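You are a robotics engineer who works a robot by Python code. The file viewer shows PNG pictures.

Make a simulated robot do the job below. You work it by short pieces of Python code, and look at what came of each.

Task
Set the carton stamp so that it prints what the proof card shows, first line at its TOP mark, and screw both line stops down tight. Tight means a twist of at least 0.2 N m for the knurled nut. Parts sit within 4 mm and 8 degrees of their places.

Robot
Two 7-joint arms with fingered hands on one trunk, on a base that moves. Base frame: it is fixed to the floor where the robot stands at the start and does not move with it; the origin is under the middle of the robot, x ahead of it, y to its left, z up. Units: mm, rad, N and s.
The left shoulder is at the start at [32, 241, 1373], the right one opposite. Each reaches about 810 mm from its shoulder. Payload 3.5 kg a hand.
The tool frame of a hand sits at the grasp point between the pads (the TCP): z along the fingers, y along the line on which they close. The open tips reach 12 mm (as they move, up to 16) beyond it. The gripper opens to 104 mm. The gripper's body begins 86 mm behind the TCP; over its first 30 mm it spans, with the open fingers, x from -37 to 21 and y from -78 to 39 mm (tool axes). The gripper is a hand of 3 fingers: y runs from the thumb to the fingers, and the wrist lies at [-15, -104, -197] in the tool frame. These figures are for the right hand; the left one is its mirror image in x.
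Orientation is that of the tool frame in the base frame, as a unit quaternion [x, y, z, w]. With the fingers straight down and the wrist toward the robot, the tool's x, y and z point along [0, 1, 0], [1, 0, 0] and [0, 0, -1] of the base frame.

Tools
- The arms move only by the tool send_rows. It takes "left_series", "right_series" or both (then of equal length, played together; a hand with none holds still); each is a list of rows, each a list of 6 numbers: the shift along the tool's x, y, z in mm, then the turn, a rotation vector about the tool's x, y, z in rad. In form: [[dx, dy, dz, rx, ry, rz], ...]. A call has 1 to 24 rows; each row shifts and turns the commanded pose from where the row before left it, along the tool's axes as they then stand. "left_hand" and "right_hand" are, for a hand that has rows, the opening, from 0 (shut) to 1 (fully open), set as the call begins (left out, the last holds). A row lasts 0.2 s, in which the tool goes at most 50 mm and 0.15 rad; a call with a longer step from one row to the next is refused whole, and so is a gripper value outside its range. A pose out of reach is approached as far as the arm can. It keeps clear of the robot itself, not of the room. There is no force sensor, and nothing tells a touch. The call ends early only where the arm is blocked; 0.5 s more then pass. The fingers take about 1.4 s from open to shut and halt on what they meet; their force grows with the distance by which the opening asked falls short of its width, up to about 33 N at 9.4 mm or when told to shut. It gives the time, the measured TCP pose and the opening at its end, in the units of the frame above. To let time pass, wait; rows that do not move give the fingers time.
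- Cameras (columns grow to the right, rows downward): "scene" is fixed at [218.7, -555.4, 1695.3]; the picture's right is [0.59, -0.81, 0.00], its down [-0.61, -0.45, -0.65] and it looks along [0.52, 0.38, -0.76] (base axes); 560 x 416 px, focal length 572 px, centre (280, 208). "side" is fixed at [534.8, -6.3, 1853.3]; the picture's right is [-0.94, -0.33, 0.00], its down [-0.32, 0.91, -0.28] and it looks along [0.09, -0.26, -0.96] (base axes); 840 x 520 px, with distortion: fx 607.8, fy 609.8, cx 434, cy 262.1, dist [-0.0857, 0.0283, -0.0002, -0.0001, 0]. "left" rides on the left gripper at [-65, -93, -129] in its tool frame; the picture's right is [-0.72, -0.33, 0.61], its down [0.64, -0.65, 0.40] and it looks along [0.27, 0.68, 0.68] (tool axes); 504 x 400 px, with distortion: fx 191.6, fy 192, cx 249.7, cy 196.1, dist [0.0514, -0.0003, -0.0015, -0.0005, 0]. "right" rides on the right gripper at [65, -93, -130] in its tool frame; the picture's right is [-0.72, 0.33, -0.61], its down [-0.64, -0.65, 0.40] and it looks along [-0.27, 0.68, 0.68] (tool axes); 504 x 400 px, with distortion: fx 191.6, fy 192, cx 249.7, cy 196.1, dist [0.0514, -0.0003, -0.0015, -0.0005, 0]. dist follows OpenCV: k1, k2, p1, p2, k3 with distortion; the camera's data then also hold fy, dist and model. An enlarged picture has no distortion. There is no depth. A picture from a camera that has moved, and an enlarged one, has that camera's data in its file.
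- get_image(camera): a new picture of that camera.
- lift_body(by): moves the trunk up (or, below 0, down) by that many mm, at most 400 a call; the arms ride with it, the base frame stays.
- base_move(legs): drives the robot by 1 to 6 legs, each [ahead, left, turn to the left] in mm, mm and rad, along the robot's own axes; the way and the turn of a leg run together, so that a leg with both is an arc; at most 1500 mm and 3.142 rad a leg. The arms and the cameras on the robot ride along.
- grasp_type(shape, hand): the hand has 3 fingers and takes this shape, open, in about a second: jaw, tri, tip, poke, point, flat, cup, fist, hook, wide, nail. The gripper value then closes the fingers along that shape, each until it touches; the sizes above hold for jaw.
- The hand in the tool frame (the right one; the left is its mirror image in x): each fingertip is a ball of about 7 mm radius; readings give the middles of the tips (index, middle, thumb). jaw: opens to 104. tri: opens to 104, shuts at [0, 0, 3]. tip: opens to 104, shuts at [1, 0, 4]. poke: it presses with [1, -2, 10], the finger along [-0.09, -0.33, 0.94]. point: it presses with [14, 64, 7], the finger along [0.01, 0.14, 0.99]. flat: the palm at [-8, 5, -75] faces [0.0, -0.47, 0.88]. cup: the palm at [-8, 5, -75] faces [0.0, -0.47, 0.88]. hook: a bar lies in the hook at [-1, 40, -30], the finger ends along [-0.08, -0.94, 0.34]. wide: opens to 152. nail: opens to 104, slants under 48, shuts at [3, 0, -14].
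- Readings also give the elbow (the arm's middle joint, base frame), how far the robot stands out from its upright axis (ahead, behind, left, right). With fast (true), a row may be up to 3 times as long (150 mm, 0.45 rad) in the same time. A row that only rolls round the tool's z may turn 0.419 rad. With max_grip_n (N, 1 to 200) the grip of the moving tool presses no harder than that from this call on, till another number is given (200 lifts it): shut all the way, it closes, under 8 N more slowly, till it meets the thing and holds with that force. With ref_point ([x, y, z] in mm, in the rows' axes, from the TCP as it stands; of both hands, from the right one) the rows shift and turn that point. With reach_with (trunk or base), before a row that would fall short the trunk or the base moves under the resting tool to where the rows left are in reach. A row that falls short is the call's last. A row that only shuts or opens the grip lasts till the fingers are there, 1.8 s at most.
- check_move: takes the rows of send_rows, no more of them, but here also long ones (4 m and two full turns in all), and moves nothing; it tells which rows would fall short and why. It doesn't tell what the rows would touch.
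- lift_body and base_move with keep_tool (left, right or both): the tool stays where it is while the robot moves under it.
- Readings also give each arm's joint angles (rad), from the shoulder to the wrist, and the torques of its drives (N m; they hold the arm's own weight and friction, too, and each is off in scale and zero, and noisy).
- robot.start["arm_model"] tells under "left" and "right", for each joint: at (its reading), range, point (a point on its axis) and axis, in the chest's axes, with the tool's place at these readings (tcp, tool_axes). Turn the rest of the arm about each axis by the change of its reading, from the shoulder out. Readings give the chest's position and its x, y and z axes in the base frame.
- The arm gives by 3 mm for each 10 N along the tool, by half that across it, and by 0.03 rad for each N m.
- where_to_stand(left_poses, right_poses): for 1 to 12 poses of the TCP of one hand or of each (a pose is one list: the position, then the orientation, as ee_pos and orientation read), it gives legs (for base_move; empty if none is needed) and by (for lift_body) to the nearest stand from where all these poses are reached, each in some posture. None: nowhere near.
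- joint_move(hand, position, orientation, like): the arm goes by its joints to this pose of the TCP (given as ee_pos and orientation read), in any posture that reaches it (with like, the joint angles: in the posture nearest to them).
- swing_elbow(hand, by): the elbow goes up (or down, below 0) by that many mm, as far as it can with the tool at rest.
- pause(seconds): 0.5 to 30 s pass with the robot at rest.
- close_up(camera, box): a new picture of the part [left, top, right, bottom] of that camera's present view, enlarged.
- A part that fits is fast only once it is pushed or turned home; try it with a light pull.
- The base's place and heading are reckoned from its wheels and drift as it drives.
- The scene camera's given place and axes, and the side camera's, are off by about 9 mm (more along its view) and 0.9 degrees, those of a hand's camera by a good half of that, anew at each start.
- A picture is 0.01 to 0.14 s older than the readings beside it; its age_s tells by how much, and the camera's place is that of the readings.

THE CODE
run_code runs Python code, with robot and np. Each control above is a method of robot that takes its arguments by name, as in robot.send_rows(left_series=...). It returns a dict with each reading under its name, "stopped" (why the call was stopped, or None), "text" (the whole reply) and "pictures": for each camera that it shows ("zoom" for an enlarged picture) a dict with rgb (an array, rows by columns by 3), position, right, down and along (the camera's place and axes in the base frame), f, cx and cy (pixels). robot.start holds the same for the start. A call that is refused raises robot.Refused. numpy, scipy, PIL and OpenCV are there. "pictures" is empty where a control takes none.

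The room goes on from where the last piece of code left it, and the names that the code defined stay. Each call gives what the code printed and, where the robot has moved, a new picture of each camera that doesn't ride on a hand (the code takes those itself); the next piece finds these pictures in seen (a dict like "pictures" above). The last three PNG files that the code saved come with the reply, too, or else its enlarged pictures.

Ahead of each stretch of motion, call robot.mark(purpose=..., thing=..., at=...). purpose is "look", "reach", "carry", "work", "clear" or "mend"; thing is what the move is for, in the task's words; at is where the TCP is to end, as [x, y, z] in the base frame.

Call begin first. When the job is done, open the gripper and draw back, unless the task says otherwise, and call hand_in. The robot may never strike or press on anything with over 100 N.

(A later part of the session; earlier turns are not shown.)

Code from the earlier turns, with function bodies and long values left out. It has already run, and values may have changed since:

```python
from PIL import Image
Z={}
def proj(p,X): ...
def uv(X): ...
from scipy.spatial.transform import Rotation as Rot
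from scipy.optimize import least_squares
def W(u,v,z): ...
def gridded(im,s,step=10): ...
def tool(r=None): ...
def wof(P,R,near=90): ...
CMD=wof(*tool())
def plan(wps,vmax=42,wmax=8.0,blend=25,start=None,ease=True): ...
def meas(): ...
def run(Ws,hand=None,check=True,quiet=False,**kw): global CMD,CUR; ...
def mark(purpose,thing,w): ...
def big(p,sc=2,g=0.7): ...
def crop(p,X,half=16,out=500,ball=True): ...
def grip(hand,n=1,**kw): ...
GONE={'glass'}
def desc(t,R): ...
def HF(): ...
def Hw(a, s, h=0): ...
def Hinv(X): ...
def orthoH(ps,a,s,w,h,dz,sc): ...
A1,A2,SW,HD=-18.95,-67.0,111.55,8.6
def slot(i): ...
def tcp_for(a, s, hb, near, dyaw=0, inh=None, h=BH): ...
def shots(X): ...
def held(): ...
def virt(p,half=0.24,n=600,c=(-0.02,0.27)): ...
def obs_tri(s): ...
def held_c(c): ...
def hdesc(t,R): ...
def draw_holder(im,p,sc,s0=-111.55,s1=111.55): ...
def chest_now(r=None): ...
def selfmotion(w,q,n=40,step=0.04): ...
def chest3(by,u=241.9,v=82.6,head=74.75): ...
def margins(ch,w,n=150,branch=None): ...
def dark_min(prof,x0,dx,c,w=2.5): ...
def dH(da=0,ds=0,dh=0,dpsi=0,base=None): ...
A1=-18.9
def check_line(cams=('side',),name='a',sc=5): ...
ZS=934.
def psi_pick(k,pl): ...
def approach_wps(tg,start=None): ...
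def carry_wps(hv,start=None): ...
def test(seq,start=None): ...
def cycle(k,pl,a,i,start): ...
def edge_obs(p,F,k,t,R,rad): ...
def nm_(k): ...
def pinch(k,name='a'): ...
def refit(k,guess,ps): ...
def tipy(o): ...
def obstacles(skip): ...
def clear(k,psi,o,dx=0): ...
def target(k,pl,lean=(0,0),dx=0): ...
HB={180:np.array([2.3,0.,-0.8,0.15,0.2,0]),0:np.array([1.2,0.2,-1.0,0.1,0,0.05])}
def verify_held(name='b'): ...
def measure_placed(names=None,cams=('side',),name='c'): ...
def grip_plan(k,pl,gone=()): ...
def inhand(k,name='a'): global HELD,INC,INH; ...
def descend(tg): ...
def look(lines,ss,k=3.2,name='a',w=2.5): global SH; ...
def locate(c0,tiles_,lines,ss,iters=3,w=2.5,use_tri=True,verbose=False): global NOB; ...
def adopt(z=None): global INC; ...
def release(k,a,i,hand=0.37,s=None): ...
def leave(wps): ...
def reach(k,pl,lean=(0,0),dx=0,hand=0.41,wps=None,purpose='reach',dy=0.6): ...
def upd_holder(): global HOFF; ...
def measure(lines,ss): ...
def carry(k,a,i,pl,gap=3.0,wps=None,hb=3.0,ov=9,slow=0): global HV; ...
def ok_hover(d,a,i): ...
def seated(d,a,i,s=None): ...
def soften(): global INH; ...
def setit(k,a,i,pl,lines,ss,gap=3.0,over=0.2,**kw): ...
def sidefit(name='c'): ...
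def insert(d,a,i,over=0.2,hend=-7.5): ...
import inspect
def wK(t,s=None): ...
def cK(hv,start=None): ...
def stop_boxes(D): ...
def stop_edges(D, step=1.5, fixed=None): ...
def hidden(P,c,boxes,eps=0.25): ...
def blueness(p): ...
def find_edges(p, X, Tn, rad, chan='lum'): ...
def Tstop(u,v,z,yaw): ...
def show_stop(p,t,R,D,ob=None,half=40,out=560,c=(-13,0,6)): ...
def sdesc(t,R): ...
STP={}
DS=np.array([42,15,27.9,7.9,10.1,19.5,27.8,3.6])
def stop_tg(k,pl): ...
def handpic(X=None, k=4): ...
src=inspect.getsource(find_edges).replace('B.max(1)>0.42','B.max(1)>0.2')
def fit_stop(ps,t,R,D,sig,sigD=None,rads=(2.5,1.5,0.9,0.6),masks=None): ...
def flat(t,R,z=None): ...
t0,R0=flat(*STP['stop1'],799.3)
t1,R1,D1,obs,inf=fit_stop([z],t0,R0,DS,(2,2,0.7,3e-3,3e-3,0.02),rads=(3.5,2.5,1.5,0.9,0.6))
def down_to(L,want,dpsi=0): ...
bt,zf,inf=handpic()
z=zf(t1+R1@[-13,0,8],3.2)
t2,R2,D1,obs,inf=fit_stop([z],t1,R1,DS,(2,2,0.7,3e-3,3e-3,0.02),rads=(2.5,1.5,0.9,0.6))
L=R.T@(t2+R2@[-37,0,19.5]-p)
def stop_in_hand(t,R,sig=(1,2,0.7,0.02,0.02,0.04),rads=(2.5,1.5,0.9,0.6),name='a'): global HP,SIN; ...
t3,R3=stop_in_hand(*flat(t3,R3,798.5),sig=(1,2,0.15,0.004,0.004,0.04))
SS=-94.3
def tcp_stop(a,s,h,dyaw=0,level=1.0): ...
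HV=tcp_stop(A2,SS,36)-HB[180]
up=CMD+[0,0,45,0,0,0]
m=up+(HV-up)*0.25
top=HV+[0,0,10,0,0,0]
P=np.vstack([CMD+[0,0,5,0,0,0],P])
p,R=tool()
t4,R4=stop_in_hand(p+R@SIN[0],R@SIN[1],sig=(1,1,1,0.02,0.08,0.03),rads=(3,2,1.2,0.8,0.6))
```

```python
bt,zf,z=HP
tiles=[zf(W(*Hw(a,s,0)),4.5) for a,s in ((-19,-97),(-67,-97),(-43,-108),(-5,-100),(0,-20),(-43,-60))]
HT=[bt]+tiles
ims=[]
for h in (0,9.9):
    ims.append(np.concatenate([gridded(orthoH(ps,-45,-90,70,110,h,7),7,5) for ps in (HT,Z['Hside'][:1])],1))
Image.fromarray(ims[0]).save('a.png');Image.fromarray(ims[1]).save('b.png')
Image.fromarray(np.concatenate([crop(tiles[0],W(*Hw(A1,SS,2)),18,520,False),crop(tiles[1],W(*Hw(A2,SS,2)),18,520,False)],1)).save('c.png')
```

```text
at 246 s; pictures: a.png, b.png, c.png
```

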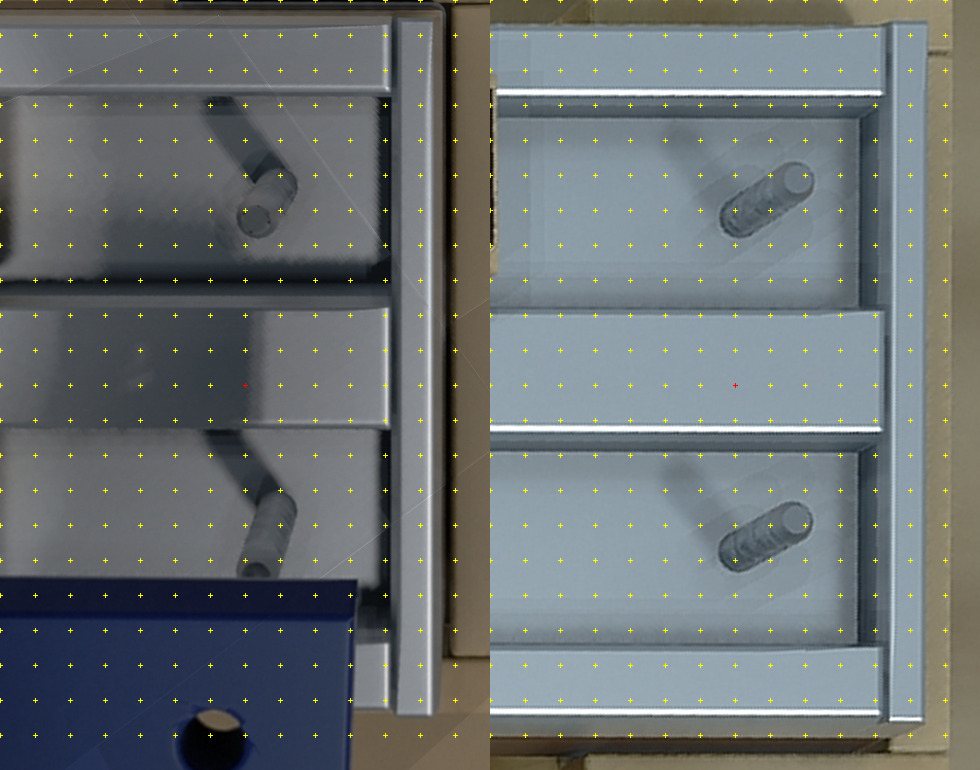

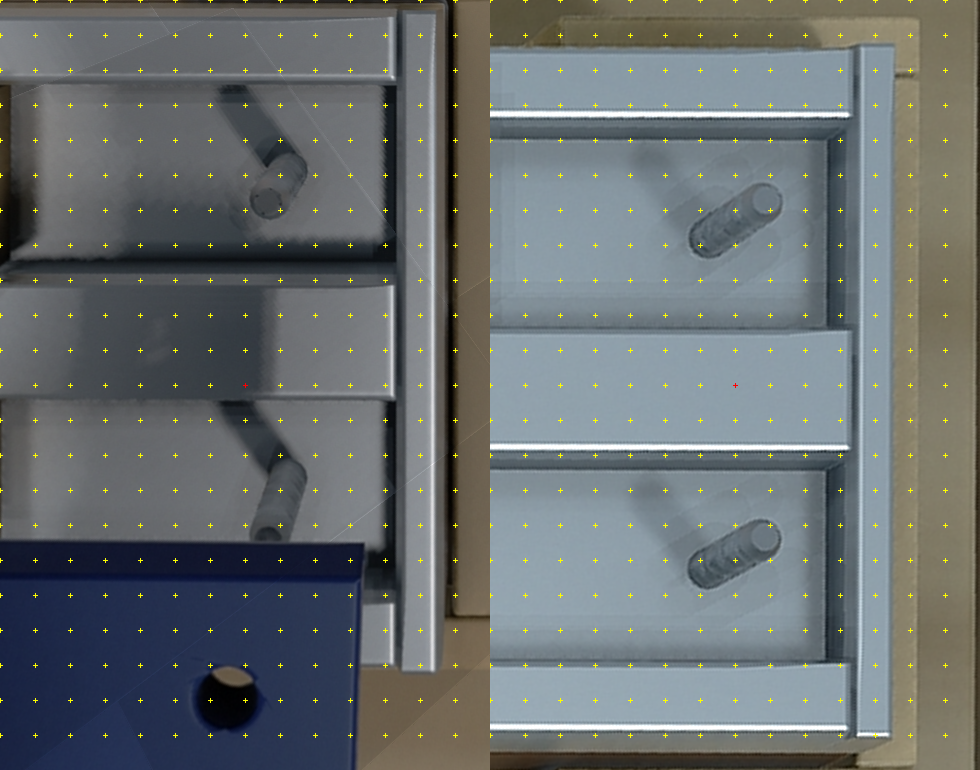

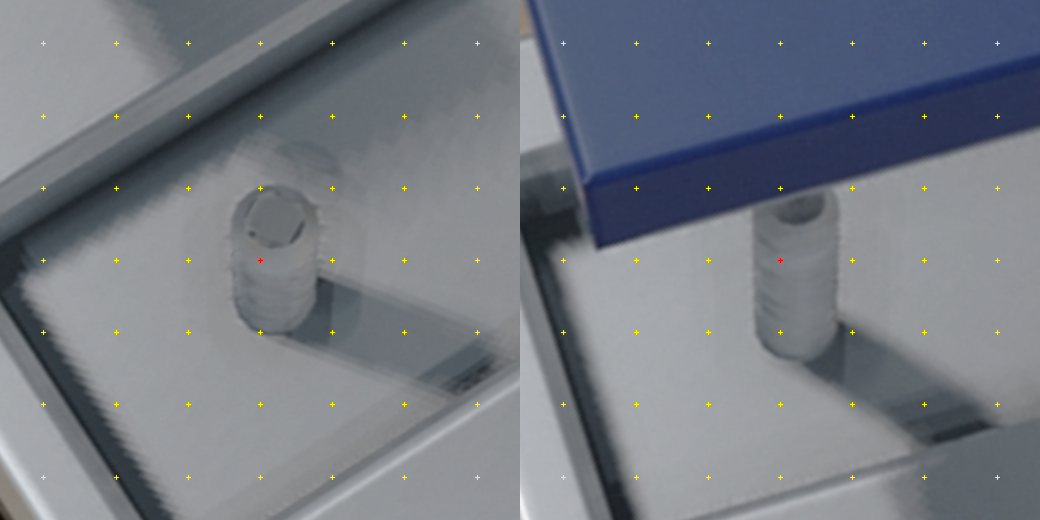

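```python
des=tcp_stop(-66.7,-93.1,12.5);des[4]=meas()[4]+(des[4]-meas()[4])*0.5
t=CMD+(des-meas());print(des,t-CMD)
h=CMD[2]-t[2]
run([CMD+(t-CMD)*np.array([.6,.6,.3,.6,.6,.6]),t+[0,0,h*0.35,0,0,0],t+[0,0,h*0.1,0,0,0],t])
def stop_hover(name='b'):
    p,R=tool();t4,R4=stop_in_hand(p+R@SIN[0],R@SIN[1],sig=(1,1,1,0.02,0.06,0.03),rads=(2.5,1.5,0.9,0.6))
    d=sdesc(t4,R4);print('hole a,s,h',Hinv(uv(t4)),'yaw',d[3]+90-HF()[1],'pitch,roll',d[4:])
    bt,zf,z=HP;global HT
    HT=[bt]+[zf(W(*Hw(a,s,0)),4.2) for a,s in ((-67,-97),(-43,-108),(-5,-100),(-43,-60),(-19,-97))]
    ims=[gridded(orthoH(HT,-45,-90,70,110,h,7),7,5) for h in (0,9.9)]
    Image.fromarray(np.concatenate(ims,1)).save(name+'.png');return t4,R4
t4,R4=stop_hover()
```

```text
[ 718.45 -143.18  915.1   180.38    0.69    3.8 ] [ -0.34   2.49 -25.7    2.43   0.35   3.48]
t247.7 n 4 at [ 720.29 -142.06  914.3   180.53    0.27    3.58] err [ 2.48 -1.48 -0.62  0.26 -0.35  0.07] w 23.1 [0.2, 18.0, 3.7] [0.6, -19.5, 3.5]
stop [ 720.74 -180.96  891.21  -88.78   -0.1     0.73] ([190], 0.031) lip top in tool [1.71 0.58 3.65] hole [37.38 -0.23 25.47]
hole a,s,h [-64.43 -91.9   11.48] yaw 0.3243911145506797 pitch,roll [-0.1   0.73]
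at 248 s; pictures: scene, side, a.png, b.png
```

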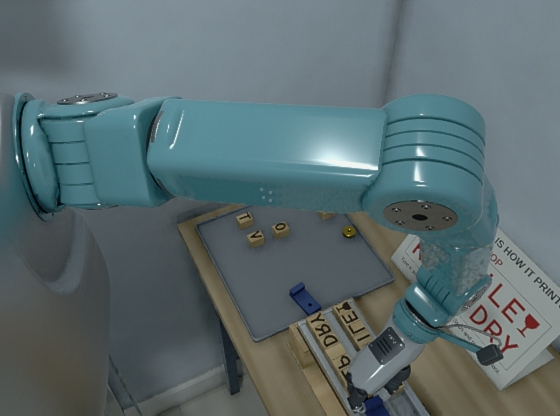

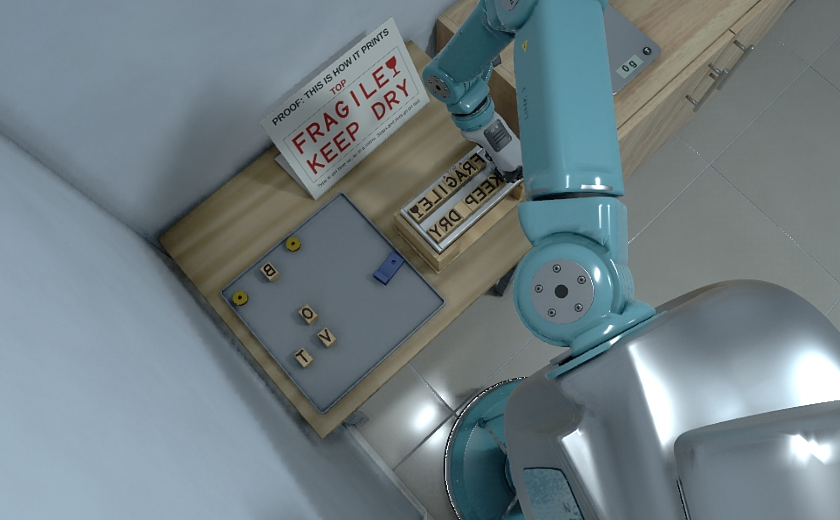

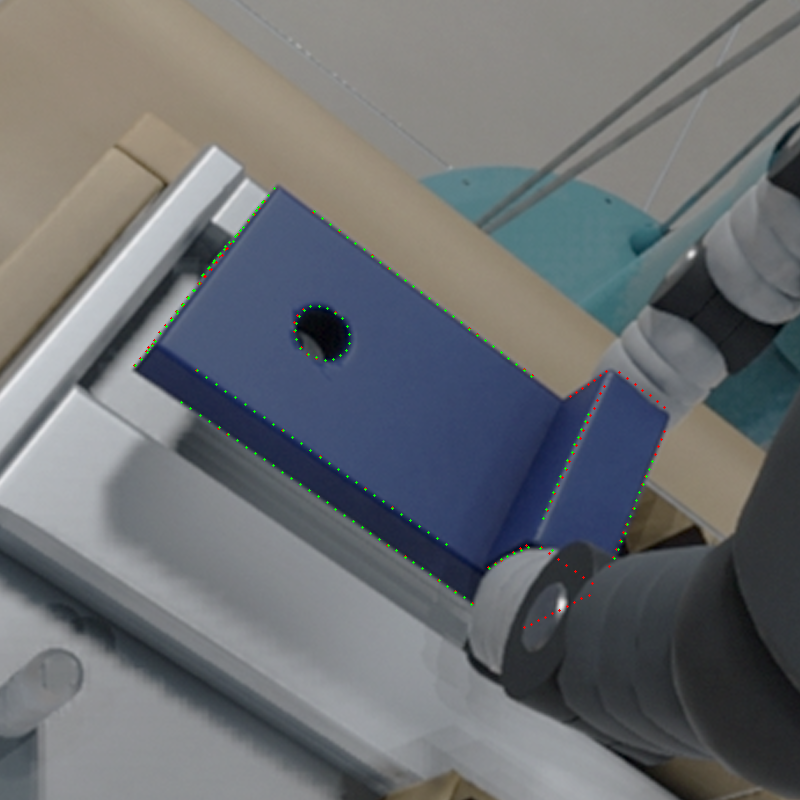

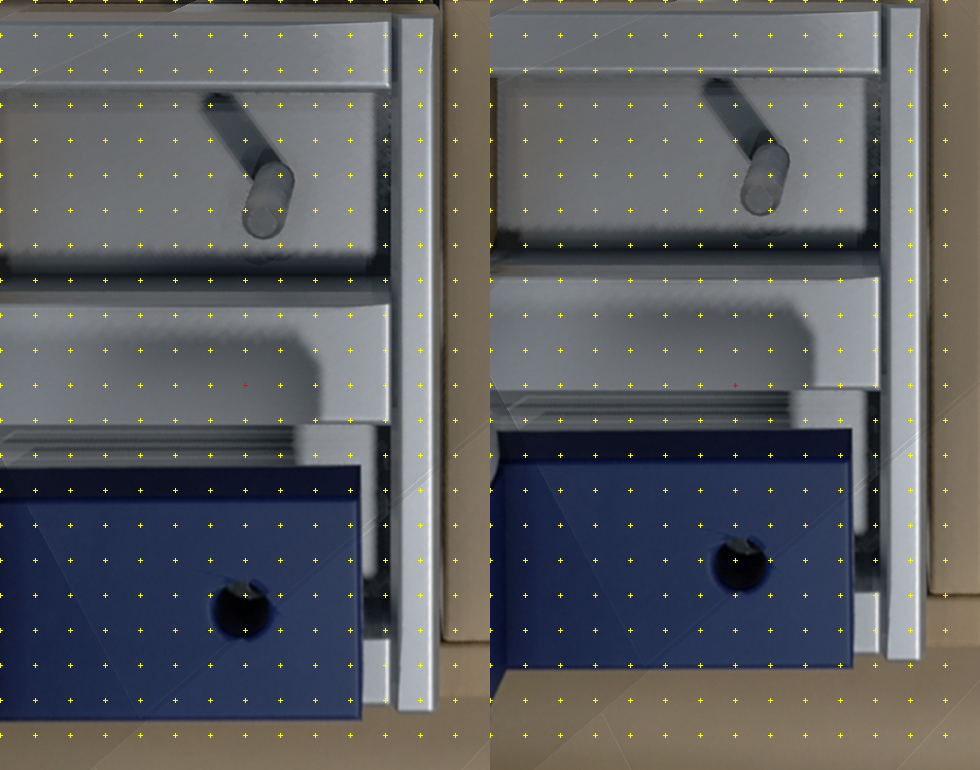

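```python
run([dH(-1.9,-1.9,-0.2,-0.2)])
t4,R4=stop_hover()
```

```text
t248.3 n 1 at [ 717.55 -143.73  913.5   180.53    0.27    3.58] err [ 1.61 -1.22 -1.22  0.46 -0.35  0.07] w 23.1 [0.2, 18.0, 3.7] [0.6, -19.5, 3.5]
stop [ 718.24 -182.77  890.78  -89.15   -0.51    0.93] ([190], 0.039) lip top in tool [2.04 0.17 3.03] hole [37.56 -0.46 25.11]
hole a,s,h [-66.96 -93.67  11.05] yaw -0.05331659844519154 pitch,roll [-0.51  0.93]
at 248 s; pictures: scene, side, a.png, b.png
```

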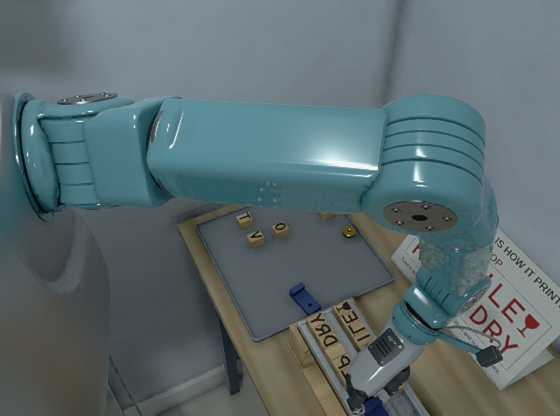

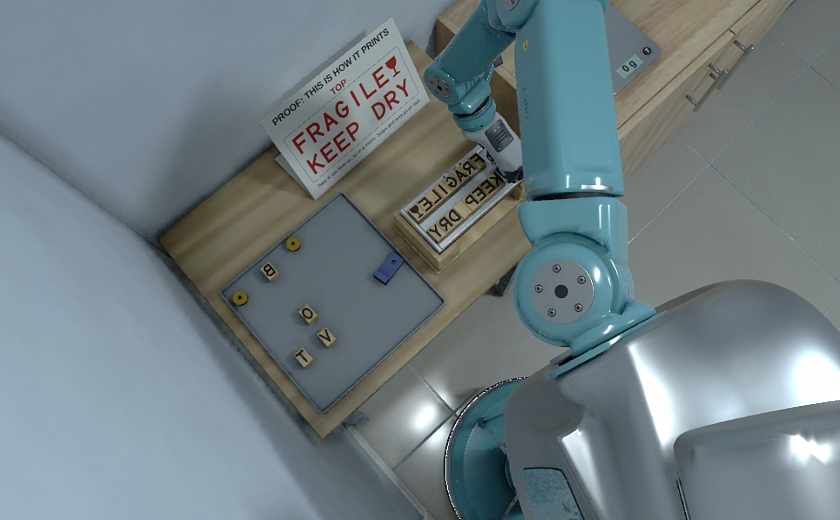

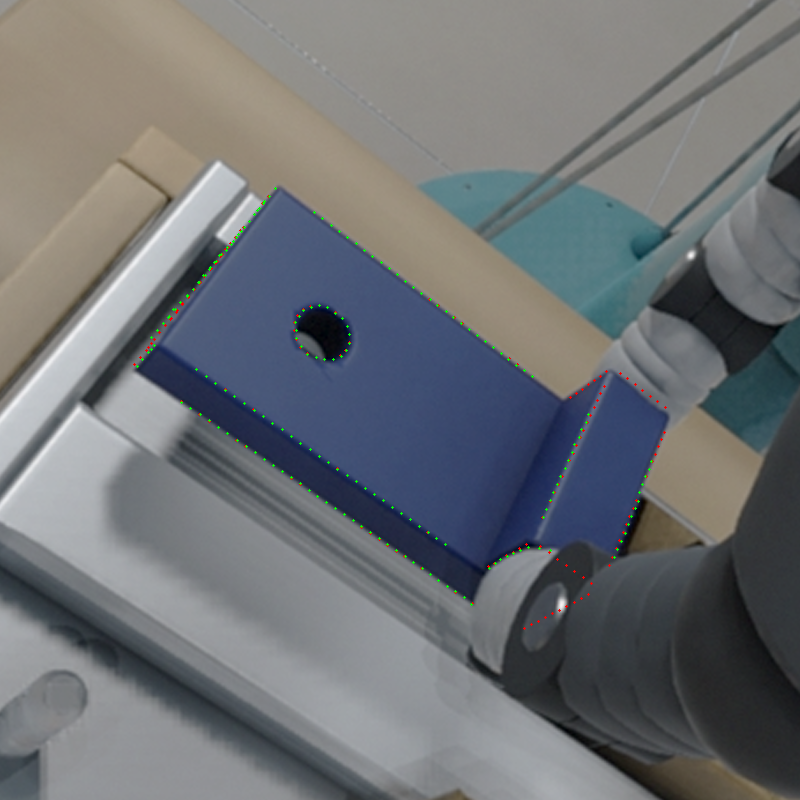

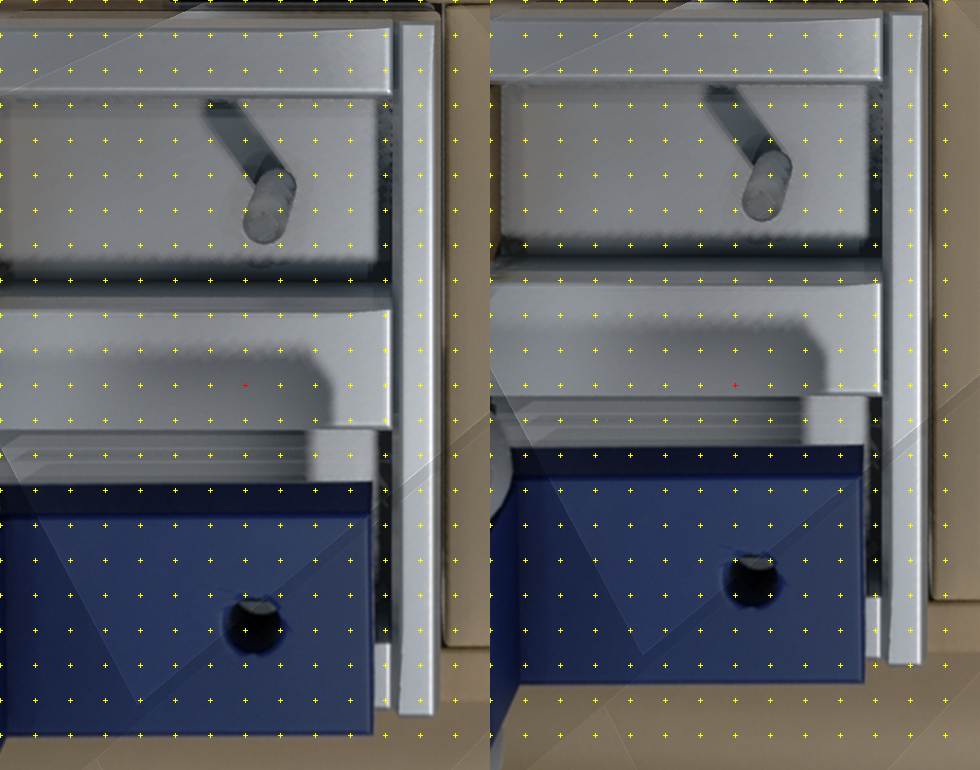

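```python
run([dH(-0.2,-0.3,-z_) for z_ in (1.5,4,7.5,10.5,13,16,17.8)])
t4,R4=stop_hover()
```

```text
t249.9 n 7 at [ 717.64 -143.9   897.1   180.53    0.43    3.62] err [ 1.9  -1.09  0.18  0.46 -0.2   0.11] w 23.1 [0.2, 18.0, 3.7] [0.6, -19.5, 3.5]
stop [ 717.61 -182.59  873.82  -89.26   -0.42   -0.38] ([147], 0.05) lip top in tool [1.6  0.36 3.62] hole [37.14  0.19 25.68]
hole a,s,h [-67.59 -93.48  -5.91] yaw -0.16157261308566606 pitch,roll [-0.42 -0.38]
at 250 s; pictures: scene, side, a.png, b.png
```

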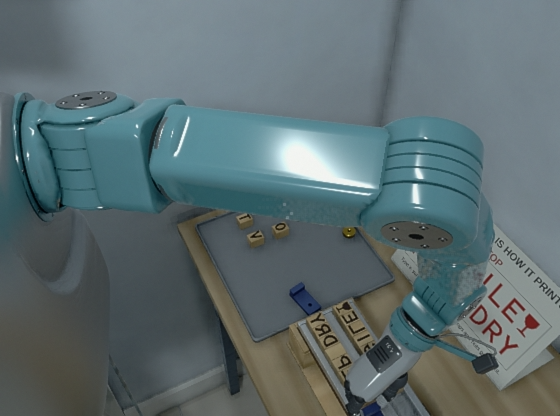

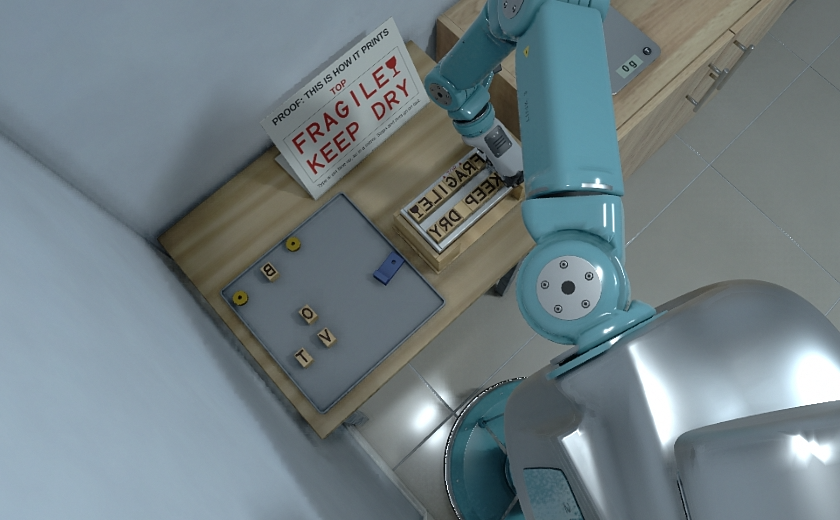

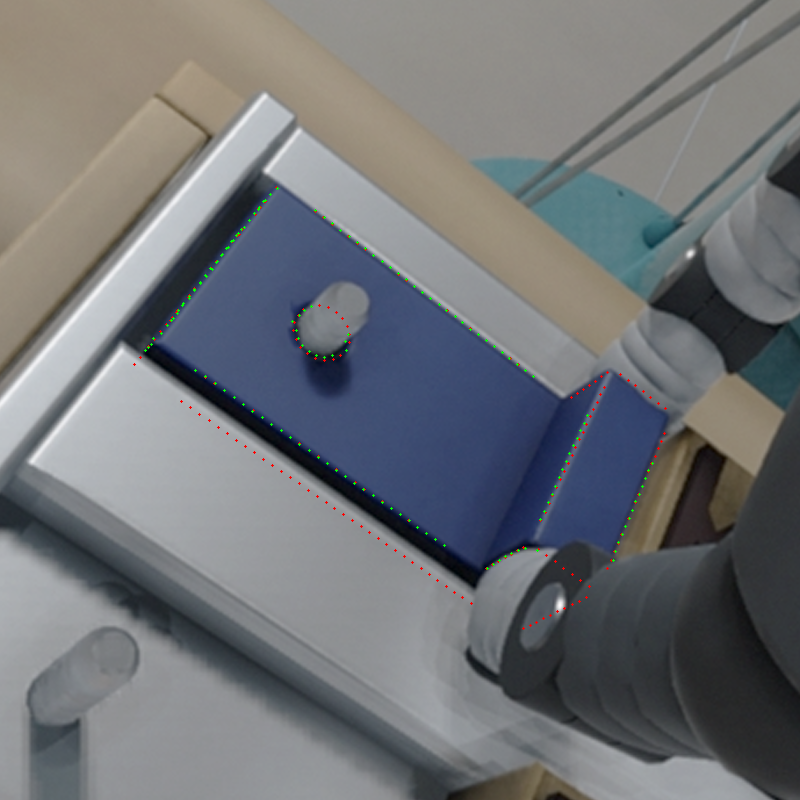

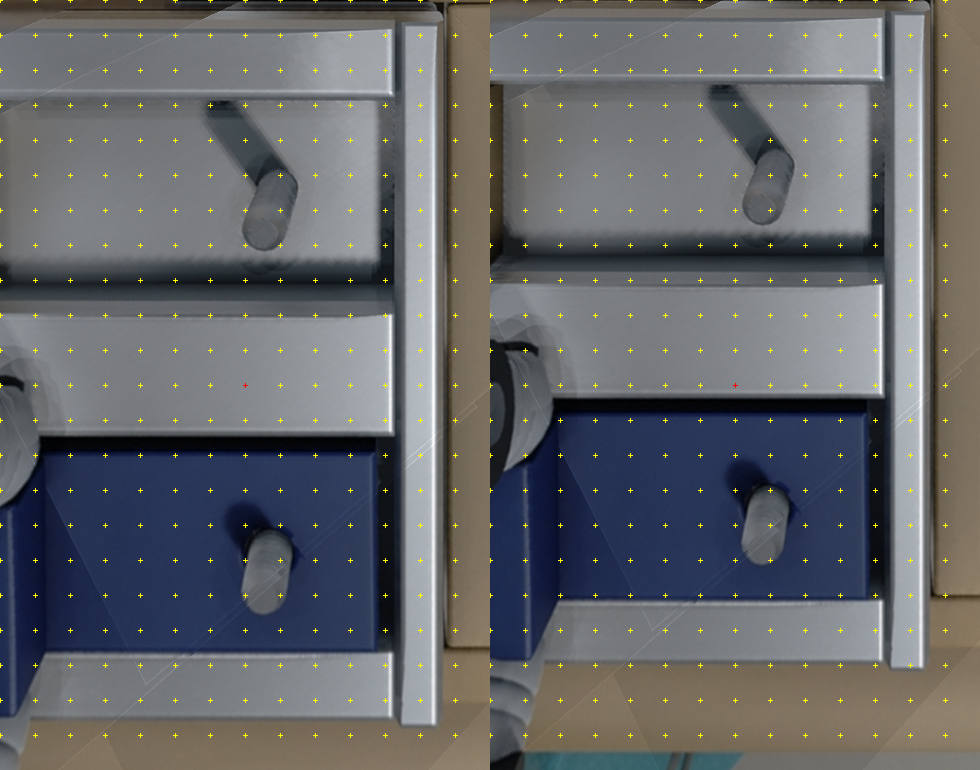

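```python
mark('clear','line stop',dH(0,0,36));grip(0.32);OPEN=0.32;GONE.add('stop1')
p,R=tool();t5,R5=stop_in_hand(p+R@SIN[0]-[0,0,2],R@SIN[1],sig=(1,1,1.5,0.02,0.03,0.03),name='c');print(Hinv(uv(t5)))
tg=stop_tg('stop2',180);tg[2]=823.3;t=tg-np.array([1.6,-0.7,-0.7,0.15,0.1,0.2]);pre=t+[0,0,24,0,0,0]
rise=np.array([CMD+[0,0,9,0,0,0],CMD+[0,0,24,0,0,0]]);u2=rise[-1].copy();u2[2]=ZS+4;u2[4:]=0
m=t.copy();m[1]=100;m[2]=ZS;m[3]-=1;top=t+[0,0,50,0,0,0]
P=plan([u2,m,top,pre],blend=20,start=rise[-1]);print(P.round())
mark('reach','line stop',tg);run(np.vstack([rise,P[:1]]),quiet=True);run(P[1:],hand=0.41);OPEN=0.41
bt,zf,inf=handpic();t0,R0=flat(*STP['stop2'],798.8);z=zf(t0+R0@[-13,0,8],3.5)
t1,R1,D1,obs,inf=fit_stop([z],t0,R0,DS,(2,2,0.7,3e-3,3e-3,0.02),rads=(3.5,2.5,1.5,0.9,0.6));print(sdesc(t1,R1),inf)
p,R=tool();L=R.T@(t1+R1@[-37,0,19.5]-p);print('lip top in tool',L,'yaw',meas()[3]-270-sdesc(t1,R1)[3])
Image.fromarray(show_stop(z,t1,R1,DS,obs[0],out=800,half=50)).save('a.png')
```

```text
t251.3 n 1 at [ 717.64 -143.9   897.2   180.43    0.29    3.83] err [ 1.9  -1.09  0.28  0.36 -0.33  0.33] w 31.9 [0.5, 22.5, 4.2] [0.0, -24.1, 2.8]
stop [ 718.44 -183.49  874.72  -89.27   -0.94   -1.99] ([152], 0.089) lip top in tool [ 2.75 -1.    2.57] hole [38.   -0.63 25.07]
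[-66.78 -94.39  -5.01]
[[ 716. -134.  937.  180.    0.    0.]
 [ 720.  -95.  937.  182.   -0.   -0.]
 [ 724.  -55.  937.  184.   -0.   -0.]
 [ 727.  -16.  936.  186.   -0.   -0.]
 [ 731.   23.  935.  188.   -0.   -0.]
 [ 734.   63.  935.  189.   -0.   -0.]
 [ 737.  100.  926.  191.   -0.   -0.]
 [ 737.  117.  891.  192.   -0.   -0.]
 [ 737.  124.  862.  192.   -0.   -0.]
 [ 737.  124.  848.  192.   -0.   -0.]]
t255.8 n 9 at [739.04 121.23 848.2  191.85   0.05   0.1 ] err [ 1.63 -2.34  0.2  -0.14  0.15  0.3 ] w 42.6 [0.1, 28.4, 3.9] [0.0, -28.8, 3.0]
[745.6   87.59 798.43 -78.08  -0.05  -0.03] ([214], 0.053)
lip top in tool [-2.76  0.5  30.24] yaw -0.07030570059160368
at 256 s; pictures: scene, side, c.png, a.png
```

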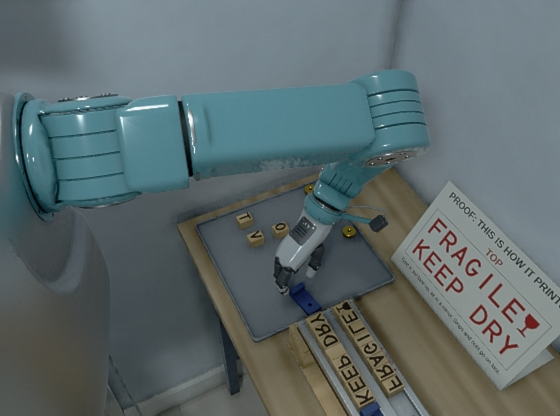

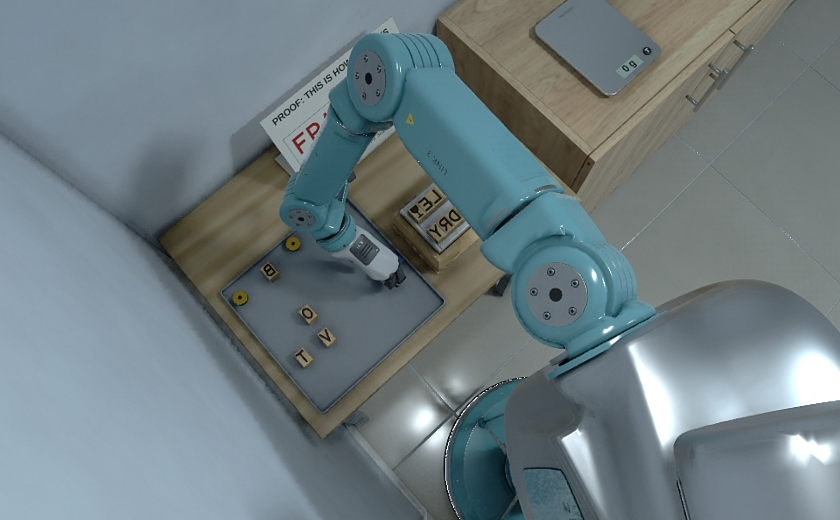

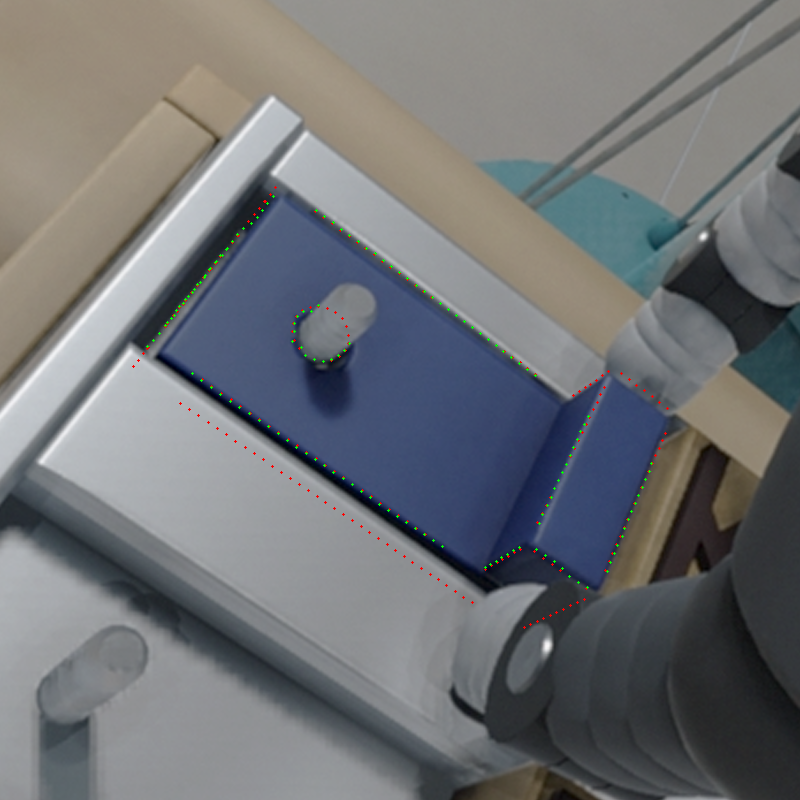

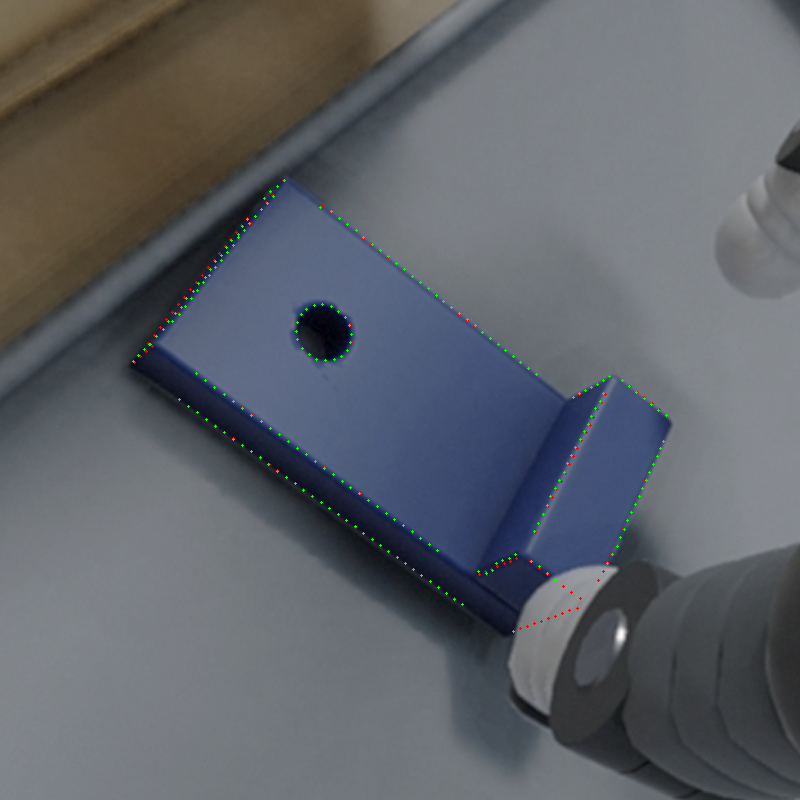

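```python
down_to(L,(-0.6,0.4,5.2))
bt,zf,inf=handpic();z=zf(t1+R1@[-13,0,8],3.2)
t2,R2,D1,obs,inf=fit_stop([z],t1,R1,DS,(2,2,0.7,3e-3,3e-3,0.02),rads=(2.5,1.5,0.9,0.6));print(sdesc(t2,R2),inf)
p,R=tool();L=R.T@(t2+R2@[-37,0,19.5]-p);print('lip top in tool',L)
if abs(L[0])>2.2 or abs(L[1])>3 or not 3<L[2]<6.8: raise RuntimeError('off')
grip(0.0,max_grip_n=16)
t3,R3=stop_in_hand(t2,R2,sig=(1,2,0.15,0.004,0.004,0.04))
```

```text
move [ -0.56   2.05 -25.04]
t256.9 n 4 at [739.03 124.27 821.9  191.85   0.1    0.21] err [ 2.17 -1.35 -1.06 -0.14  0.2   0.41] w 42.6 [0.1, 28.4, 3.9] [0.0, -28.8, 3.0]
[745.49  86.8  798.24 -78.09  -0.13  -0.04] ([228], 0.073)
lip top in tool [1.03 1.39 4.08]
t258.2 n 1 at [739.3  124.41 822.3  191.85   0.05   0.1 ] err [ 2.44 -1.21 -0.66 -0.14  0.15  0.3 ] w 26.0 [0.4, 16.5, 3.2] [-0.5, -20.9, 3.0]
stop [746.36  87.21 798.28 -78.19  -0.29  -0.21] ([189], 0.081) lip top in tool [0.95 0.62 4.33] hole [37.82  0.7  24.08]
at 258 s; pictures: scene, side, a.png
```

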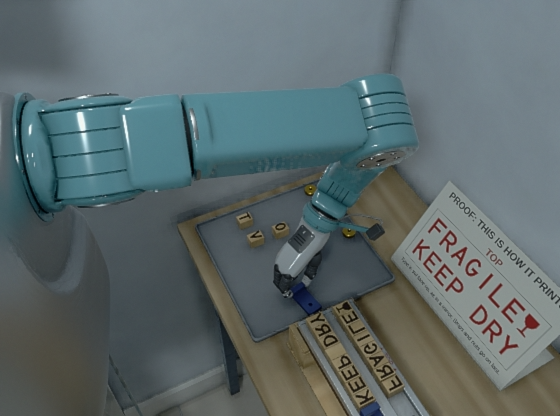

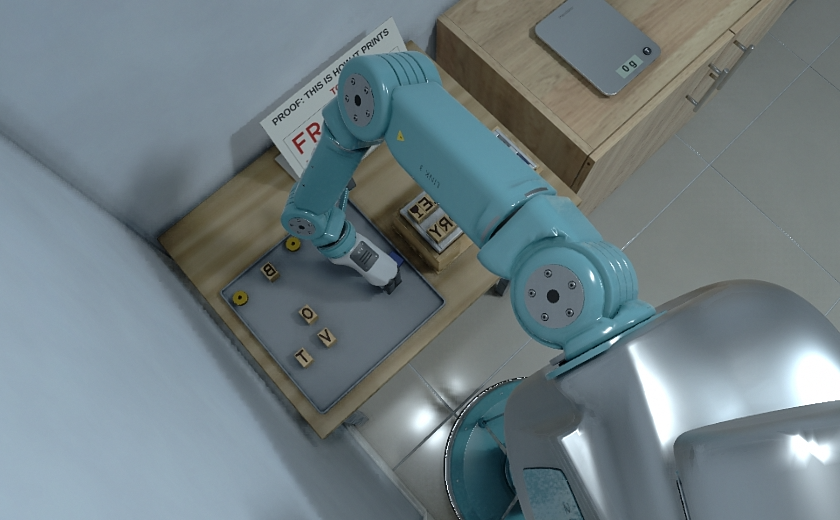

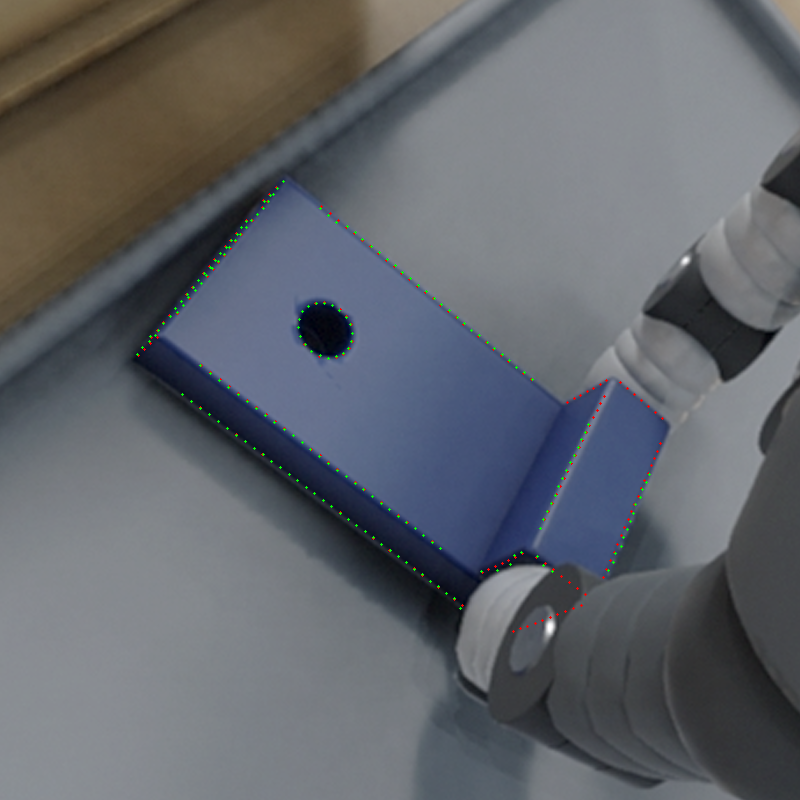

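```python
# expect the same sag about the pinch line
Rs=Rot.from_rotvec([0,-np.radians(3.2),0]).as_matrix();piv=np.array([0,0,9.5]);S_=(piv+Rs@(SIN[0]-piv),Rs@SIN[1]);print(SIN[0],S_[0]);SIN=S_
HV=tcp_stop(A1,SS-2,15)-np.array([1.9,-1.3,-0.5,0.35,-0.2,0.1]);print(HV)
up=CMD.copy();up[2]=ZS+4;up[4:]=HV[4:]*0.6;top=dH(0,-4,0,base=HV);top[2]=ZS+6
P=plan([CMD+[0,0,12,0,0,0],up,top,dH(0,-2,8,base=HV)],blend=14,vmax=34);P=np.vstack([CMD+[0,0,5,0,0,0],P,dH(0,-0.5,2.5,base=HV),HV]);print(P.round())
mark('carry','line stop',tcp_stop(A1,SS,-HD));run(P)
p,R=tool();stop_in_hand(p+R@SIN[0],R@SIN[1],sig=(1,1,1,0.02,0.08,0.03),rads=(3,2,1.2))
t4,R4=stop_hover()
```

```text
[37.82  0.7  24.08] [36.95  0.7  26.17]
[ 764.44 -144.83  919.04  180.59   -0.      3.48]
[[ 737.  126.  828.  192.   -0.   -0.]
 [ 737.  126.  842.  192.   -0.   -0.]
 [ 737.  126.  875.  192.   -0.    1.]
 [ 737.  126.  909.  192.   -0.    1.]
 [ 738.  115.  938.  192.   -0.    2.]
 [ 741.   82.  938.  190.   -0.    2.]
 [ 745.   48.  939.  189.   -0.    2.]
 [ 748.   14.  939.  187.   -0.    3.]
 [ 751.  -20.  939.  186.   -0.    3.]
 [ 755.  -53.  939.  185.   -0.    3.]
 [ 758.  -87.  940.  183.   -0.    3.]
 [ 762. -121.  940.  182.   -0.    3.]
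 [ 764. -146.  938.  181.   -0.    3.]
 [ 764. -147.  927.  181.   -0.    3.]
 [ 764. -145.  922.  181.   -0.    3.]
 [ 764. -145.  919.  181.   -0.    3.]]
t261.8 n 16 at [ 767.89 -144.74  916.9   180.79   -0.09    3.65] err [ 3.44  0.09 -2.14  0.2  -0.09  0.18] w 23.9 [0.9, 17.1, 4.4] [-0.4, -20.4, 2.1]
stop [ 768.82 -184.71  894.95  -88.18    1.66    0.38] ([190], 0.07) lip top in tool [2.21 0.43 3.68] hole [38.5  -0.36 24.46]
stop [ 769.94 -185.25  896.57  -88.39    1.2     1.39] ([166], 0.048) lip top in tool [ 3.04 -0.48  1.81] hole [39.16 -1.48 22.87]
hole a,s,h [-15.31 -96.96  16.84] yaw 0.707307531195853 pitch,roll [1.2  1.39]
at 262 s; pictures: scene, side, a.png, b.png
```

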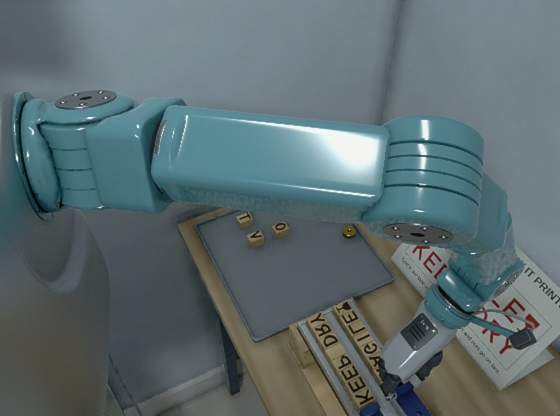

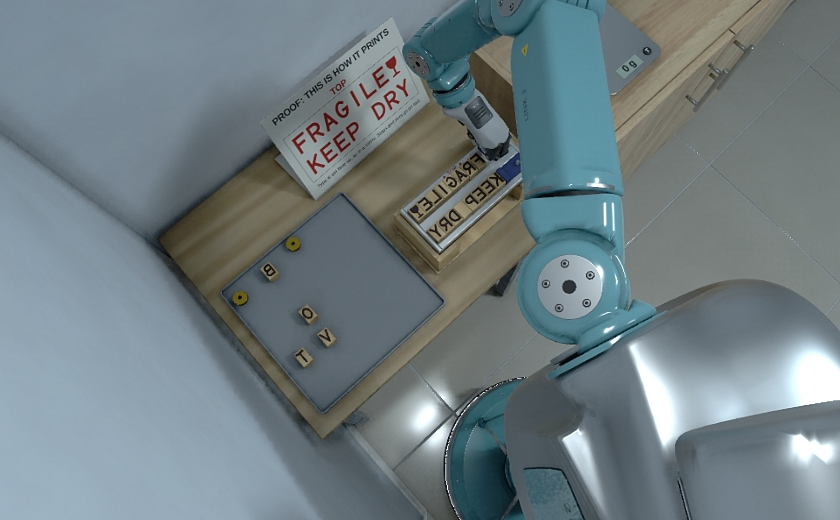

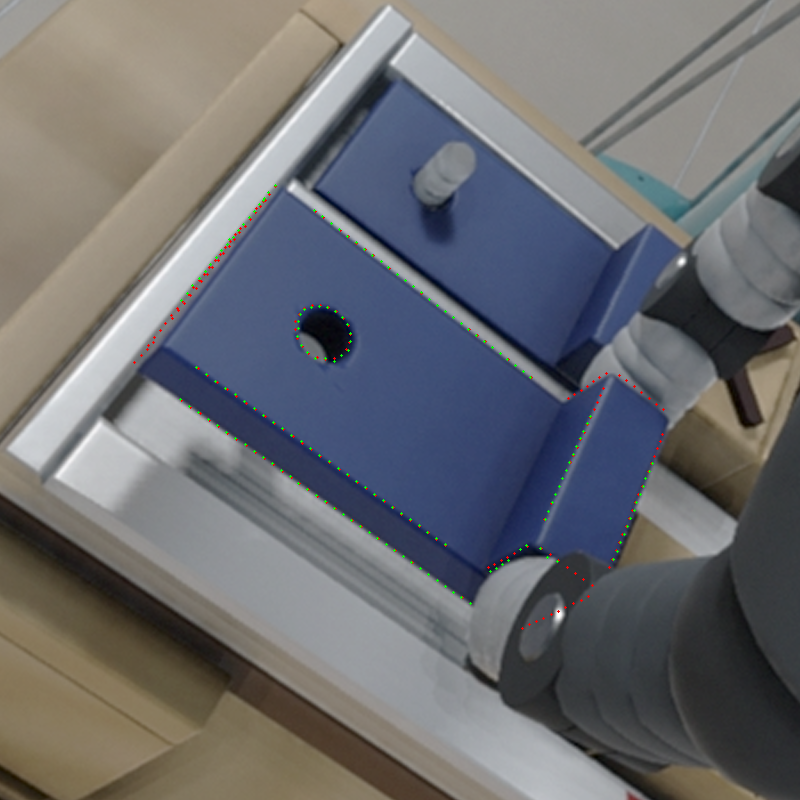

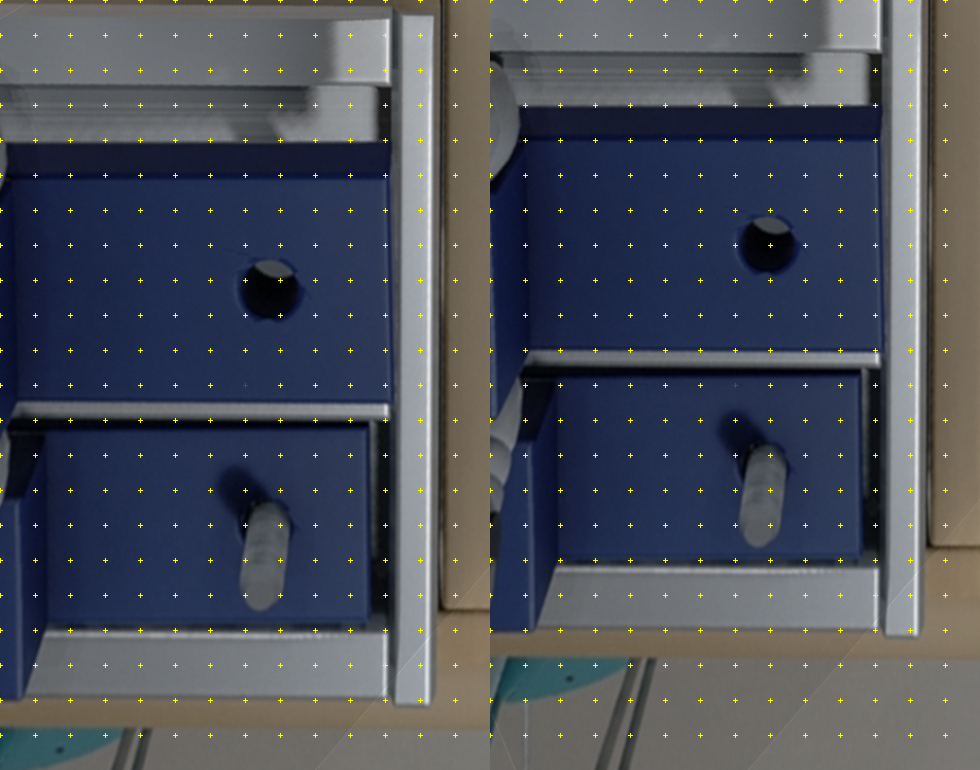

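```python
def stop_in_hand(t,R,sig=(1,2,0.7,0.02,0.02,0.04),rads=(2.5,1.5,0.9,0.6),name='a'):
    global SIN,HP
    bt,zf,inf=handpic();z=zf(t+R@[-13,0,8],3.2);HP=(bt,zf,z)
    t2,R2,D1,obs,inf=fit_stop([z],t,R,DS,sig,rads=rads,masks=[lambda P,I:~((P[:,0]<-27)&(P[:,1]<-6))&~((P[:,0]>14.9)&(P[:,2]<7))])
    p,Rt=tool();SIN=(Rt.T@(t2-p),Rt.T@R2)
    print('stop',sdesc(t2,R2),inf,'lip top in tool',Rt.T@(t2+R2@[-37,0,19.5]-p),'hole',SIN[0])
    Image.fromarray(show_stop(z,t2,R2,DS,obs[0],out=800,half=50)).save(name+'.png');return t2,R2
p,R=tool();Rs=Rot.from_rotvec([0,np.radians(1.2),0]).as_matrix();S0_=(piv+Rs@(S_[0]-piv),Rs@S_[1])
t4,R4=stop_in_hand(p+R@S0_[0],R@S0_[1],sig=(0.7,0.7,0.4,0.01,0.04,0.02),rads=(1.5,1.0,0.7,0.5))
d=sdesc(t4,R4);print('hole a,s,h',Hinv(uv(t4)),'yaw',d[3]+90-HF()[1],'pitch,roll',d[4:])
```

```text
stop [ 768.42 -184.17  894.3   -89.4    -0.36    0.34] ([166], 0.057) lip top in tool [2.36 0.01 3.03] hole [37.91  0.03 25.07]
hole a,s,h [-16.81 -95.86  14.56] yaw -0.2984804737923088 pitch,roll [-0.36  0.34]
at 262 s; pictures: a.png
```

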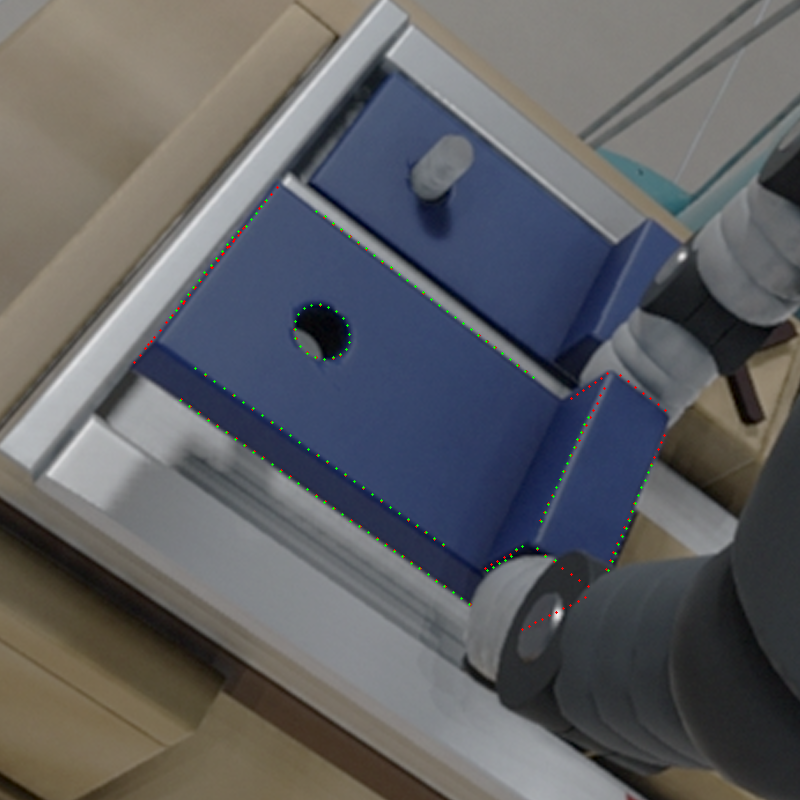

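```python
run([dH(-0.7,1.6,-1.6,0.2),dH(-1.0,2.3,-3.4,0.3)])
p,R=tool();t4,R4=stop_in_hand(p+R@SIN[0],R@SIN[1],sig=(0.5,0.5,0.3,0.01,0.02,0.02),rads=(1.0,0.7,0.5))
d=sdesc(t4,R4);print('hole a,s,h',Hinv(uv(t4)),'yaw',d[3]+90-HF()[1],'pitch,roll',d[4:])
def end_ortho(name='b'):
    global HT
    bt,zf,z=HP
    HT=[bt]+[zf(W(*Hw(a,s,0)),4.2) for a,s in ((-67,-97),(-43,-108),(-5,-100),(-43,-60),(-19,-97))]
    ims=[gridded(orthoH(HT,-45,-90,70,110,h,7),7,5) for h in (0,9.9)]
    Image.fromarray(np.concatenate(ims,1)).save(name+'.png')
end_ortho()
```

```text
t262.7 n 2 at [ 765.66 -143.09  914.3   180.79   -0.09    3.65] err [ 2.26 -0.54 -1.34 -0.1  -0.09  0.18] w 23.9 [0.9, 17.1, 4.4] [-0.4, -20.4, 2.1]
stop [ 766.38 -182.66  891.97  -89.39   -0.36    0.61] ([163], 0.049) lip top in tool [ 2.54 -0.07  2.77] hole [38.08 -0.15 24.81]
hole a,s,h [-18.83 -94.32  12.24] yaw -0.2864601743352313 pitch,roll [-0.36  0.61]
at 263 s; pictures: scene, side, a.png, b.png
```

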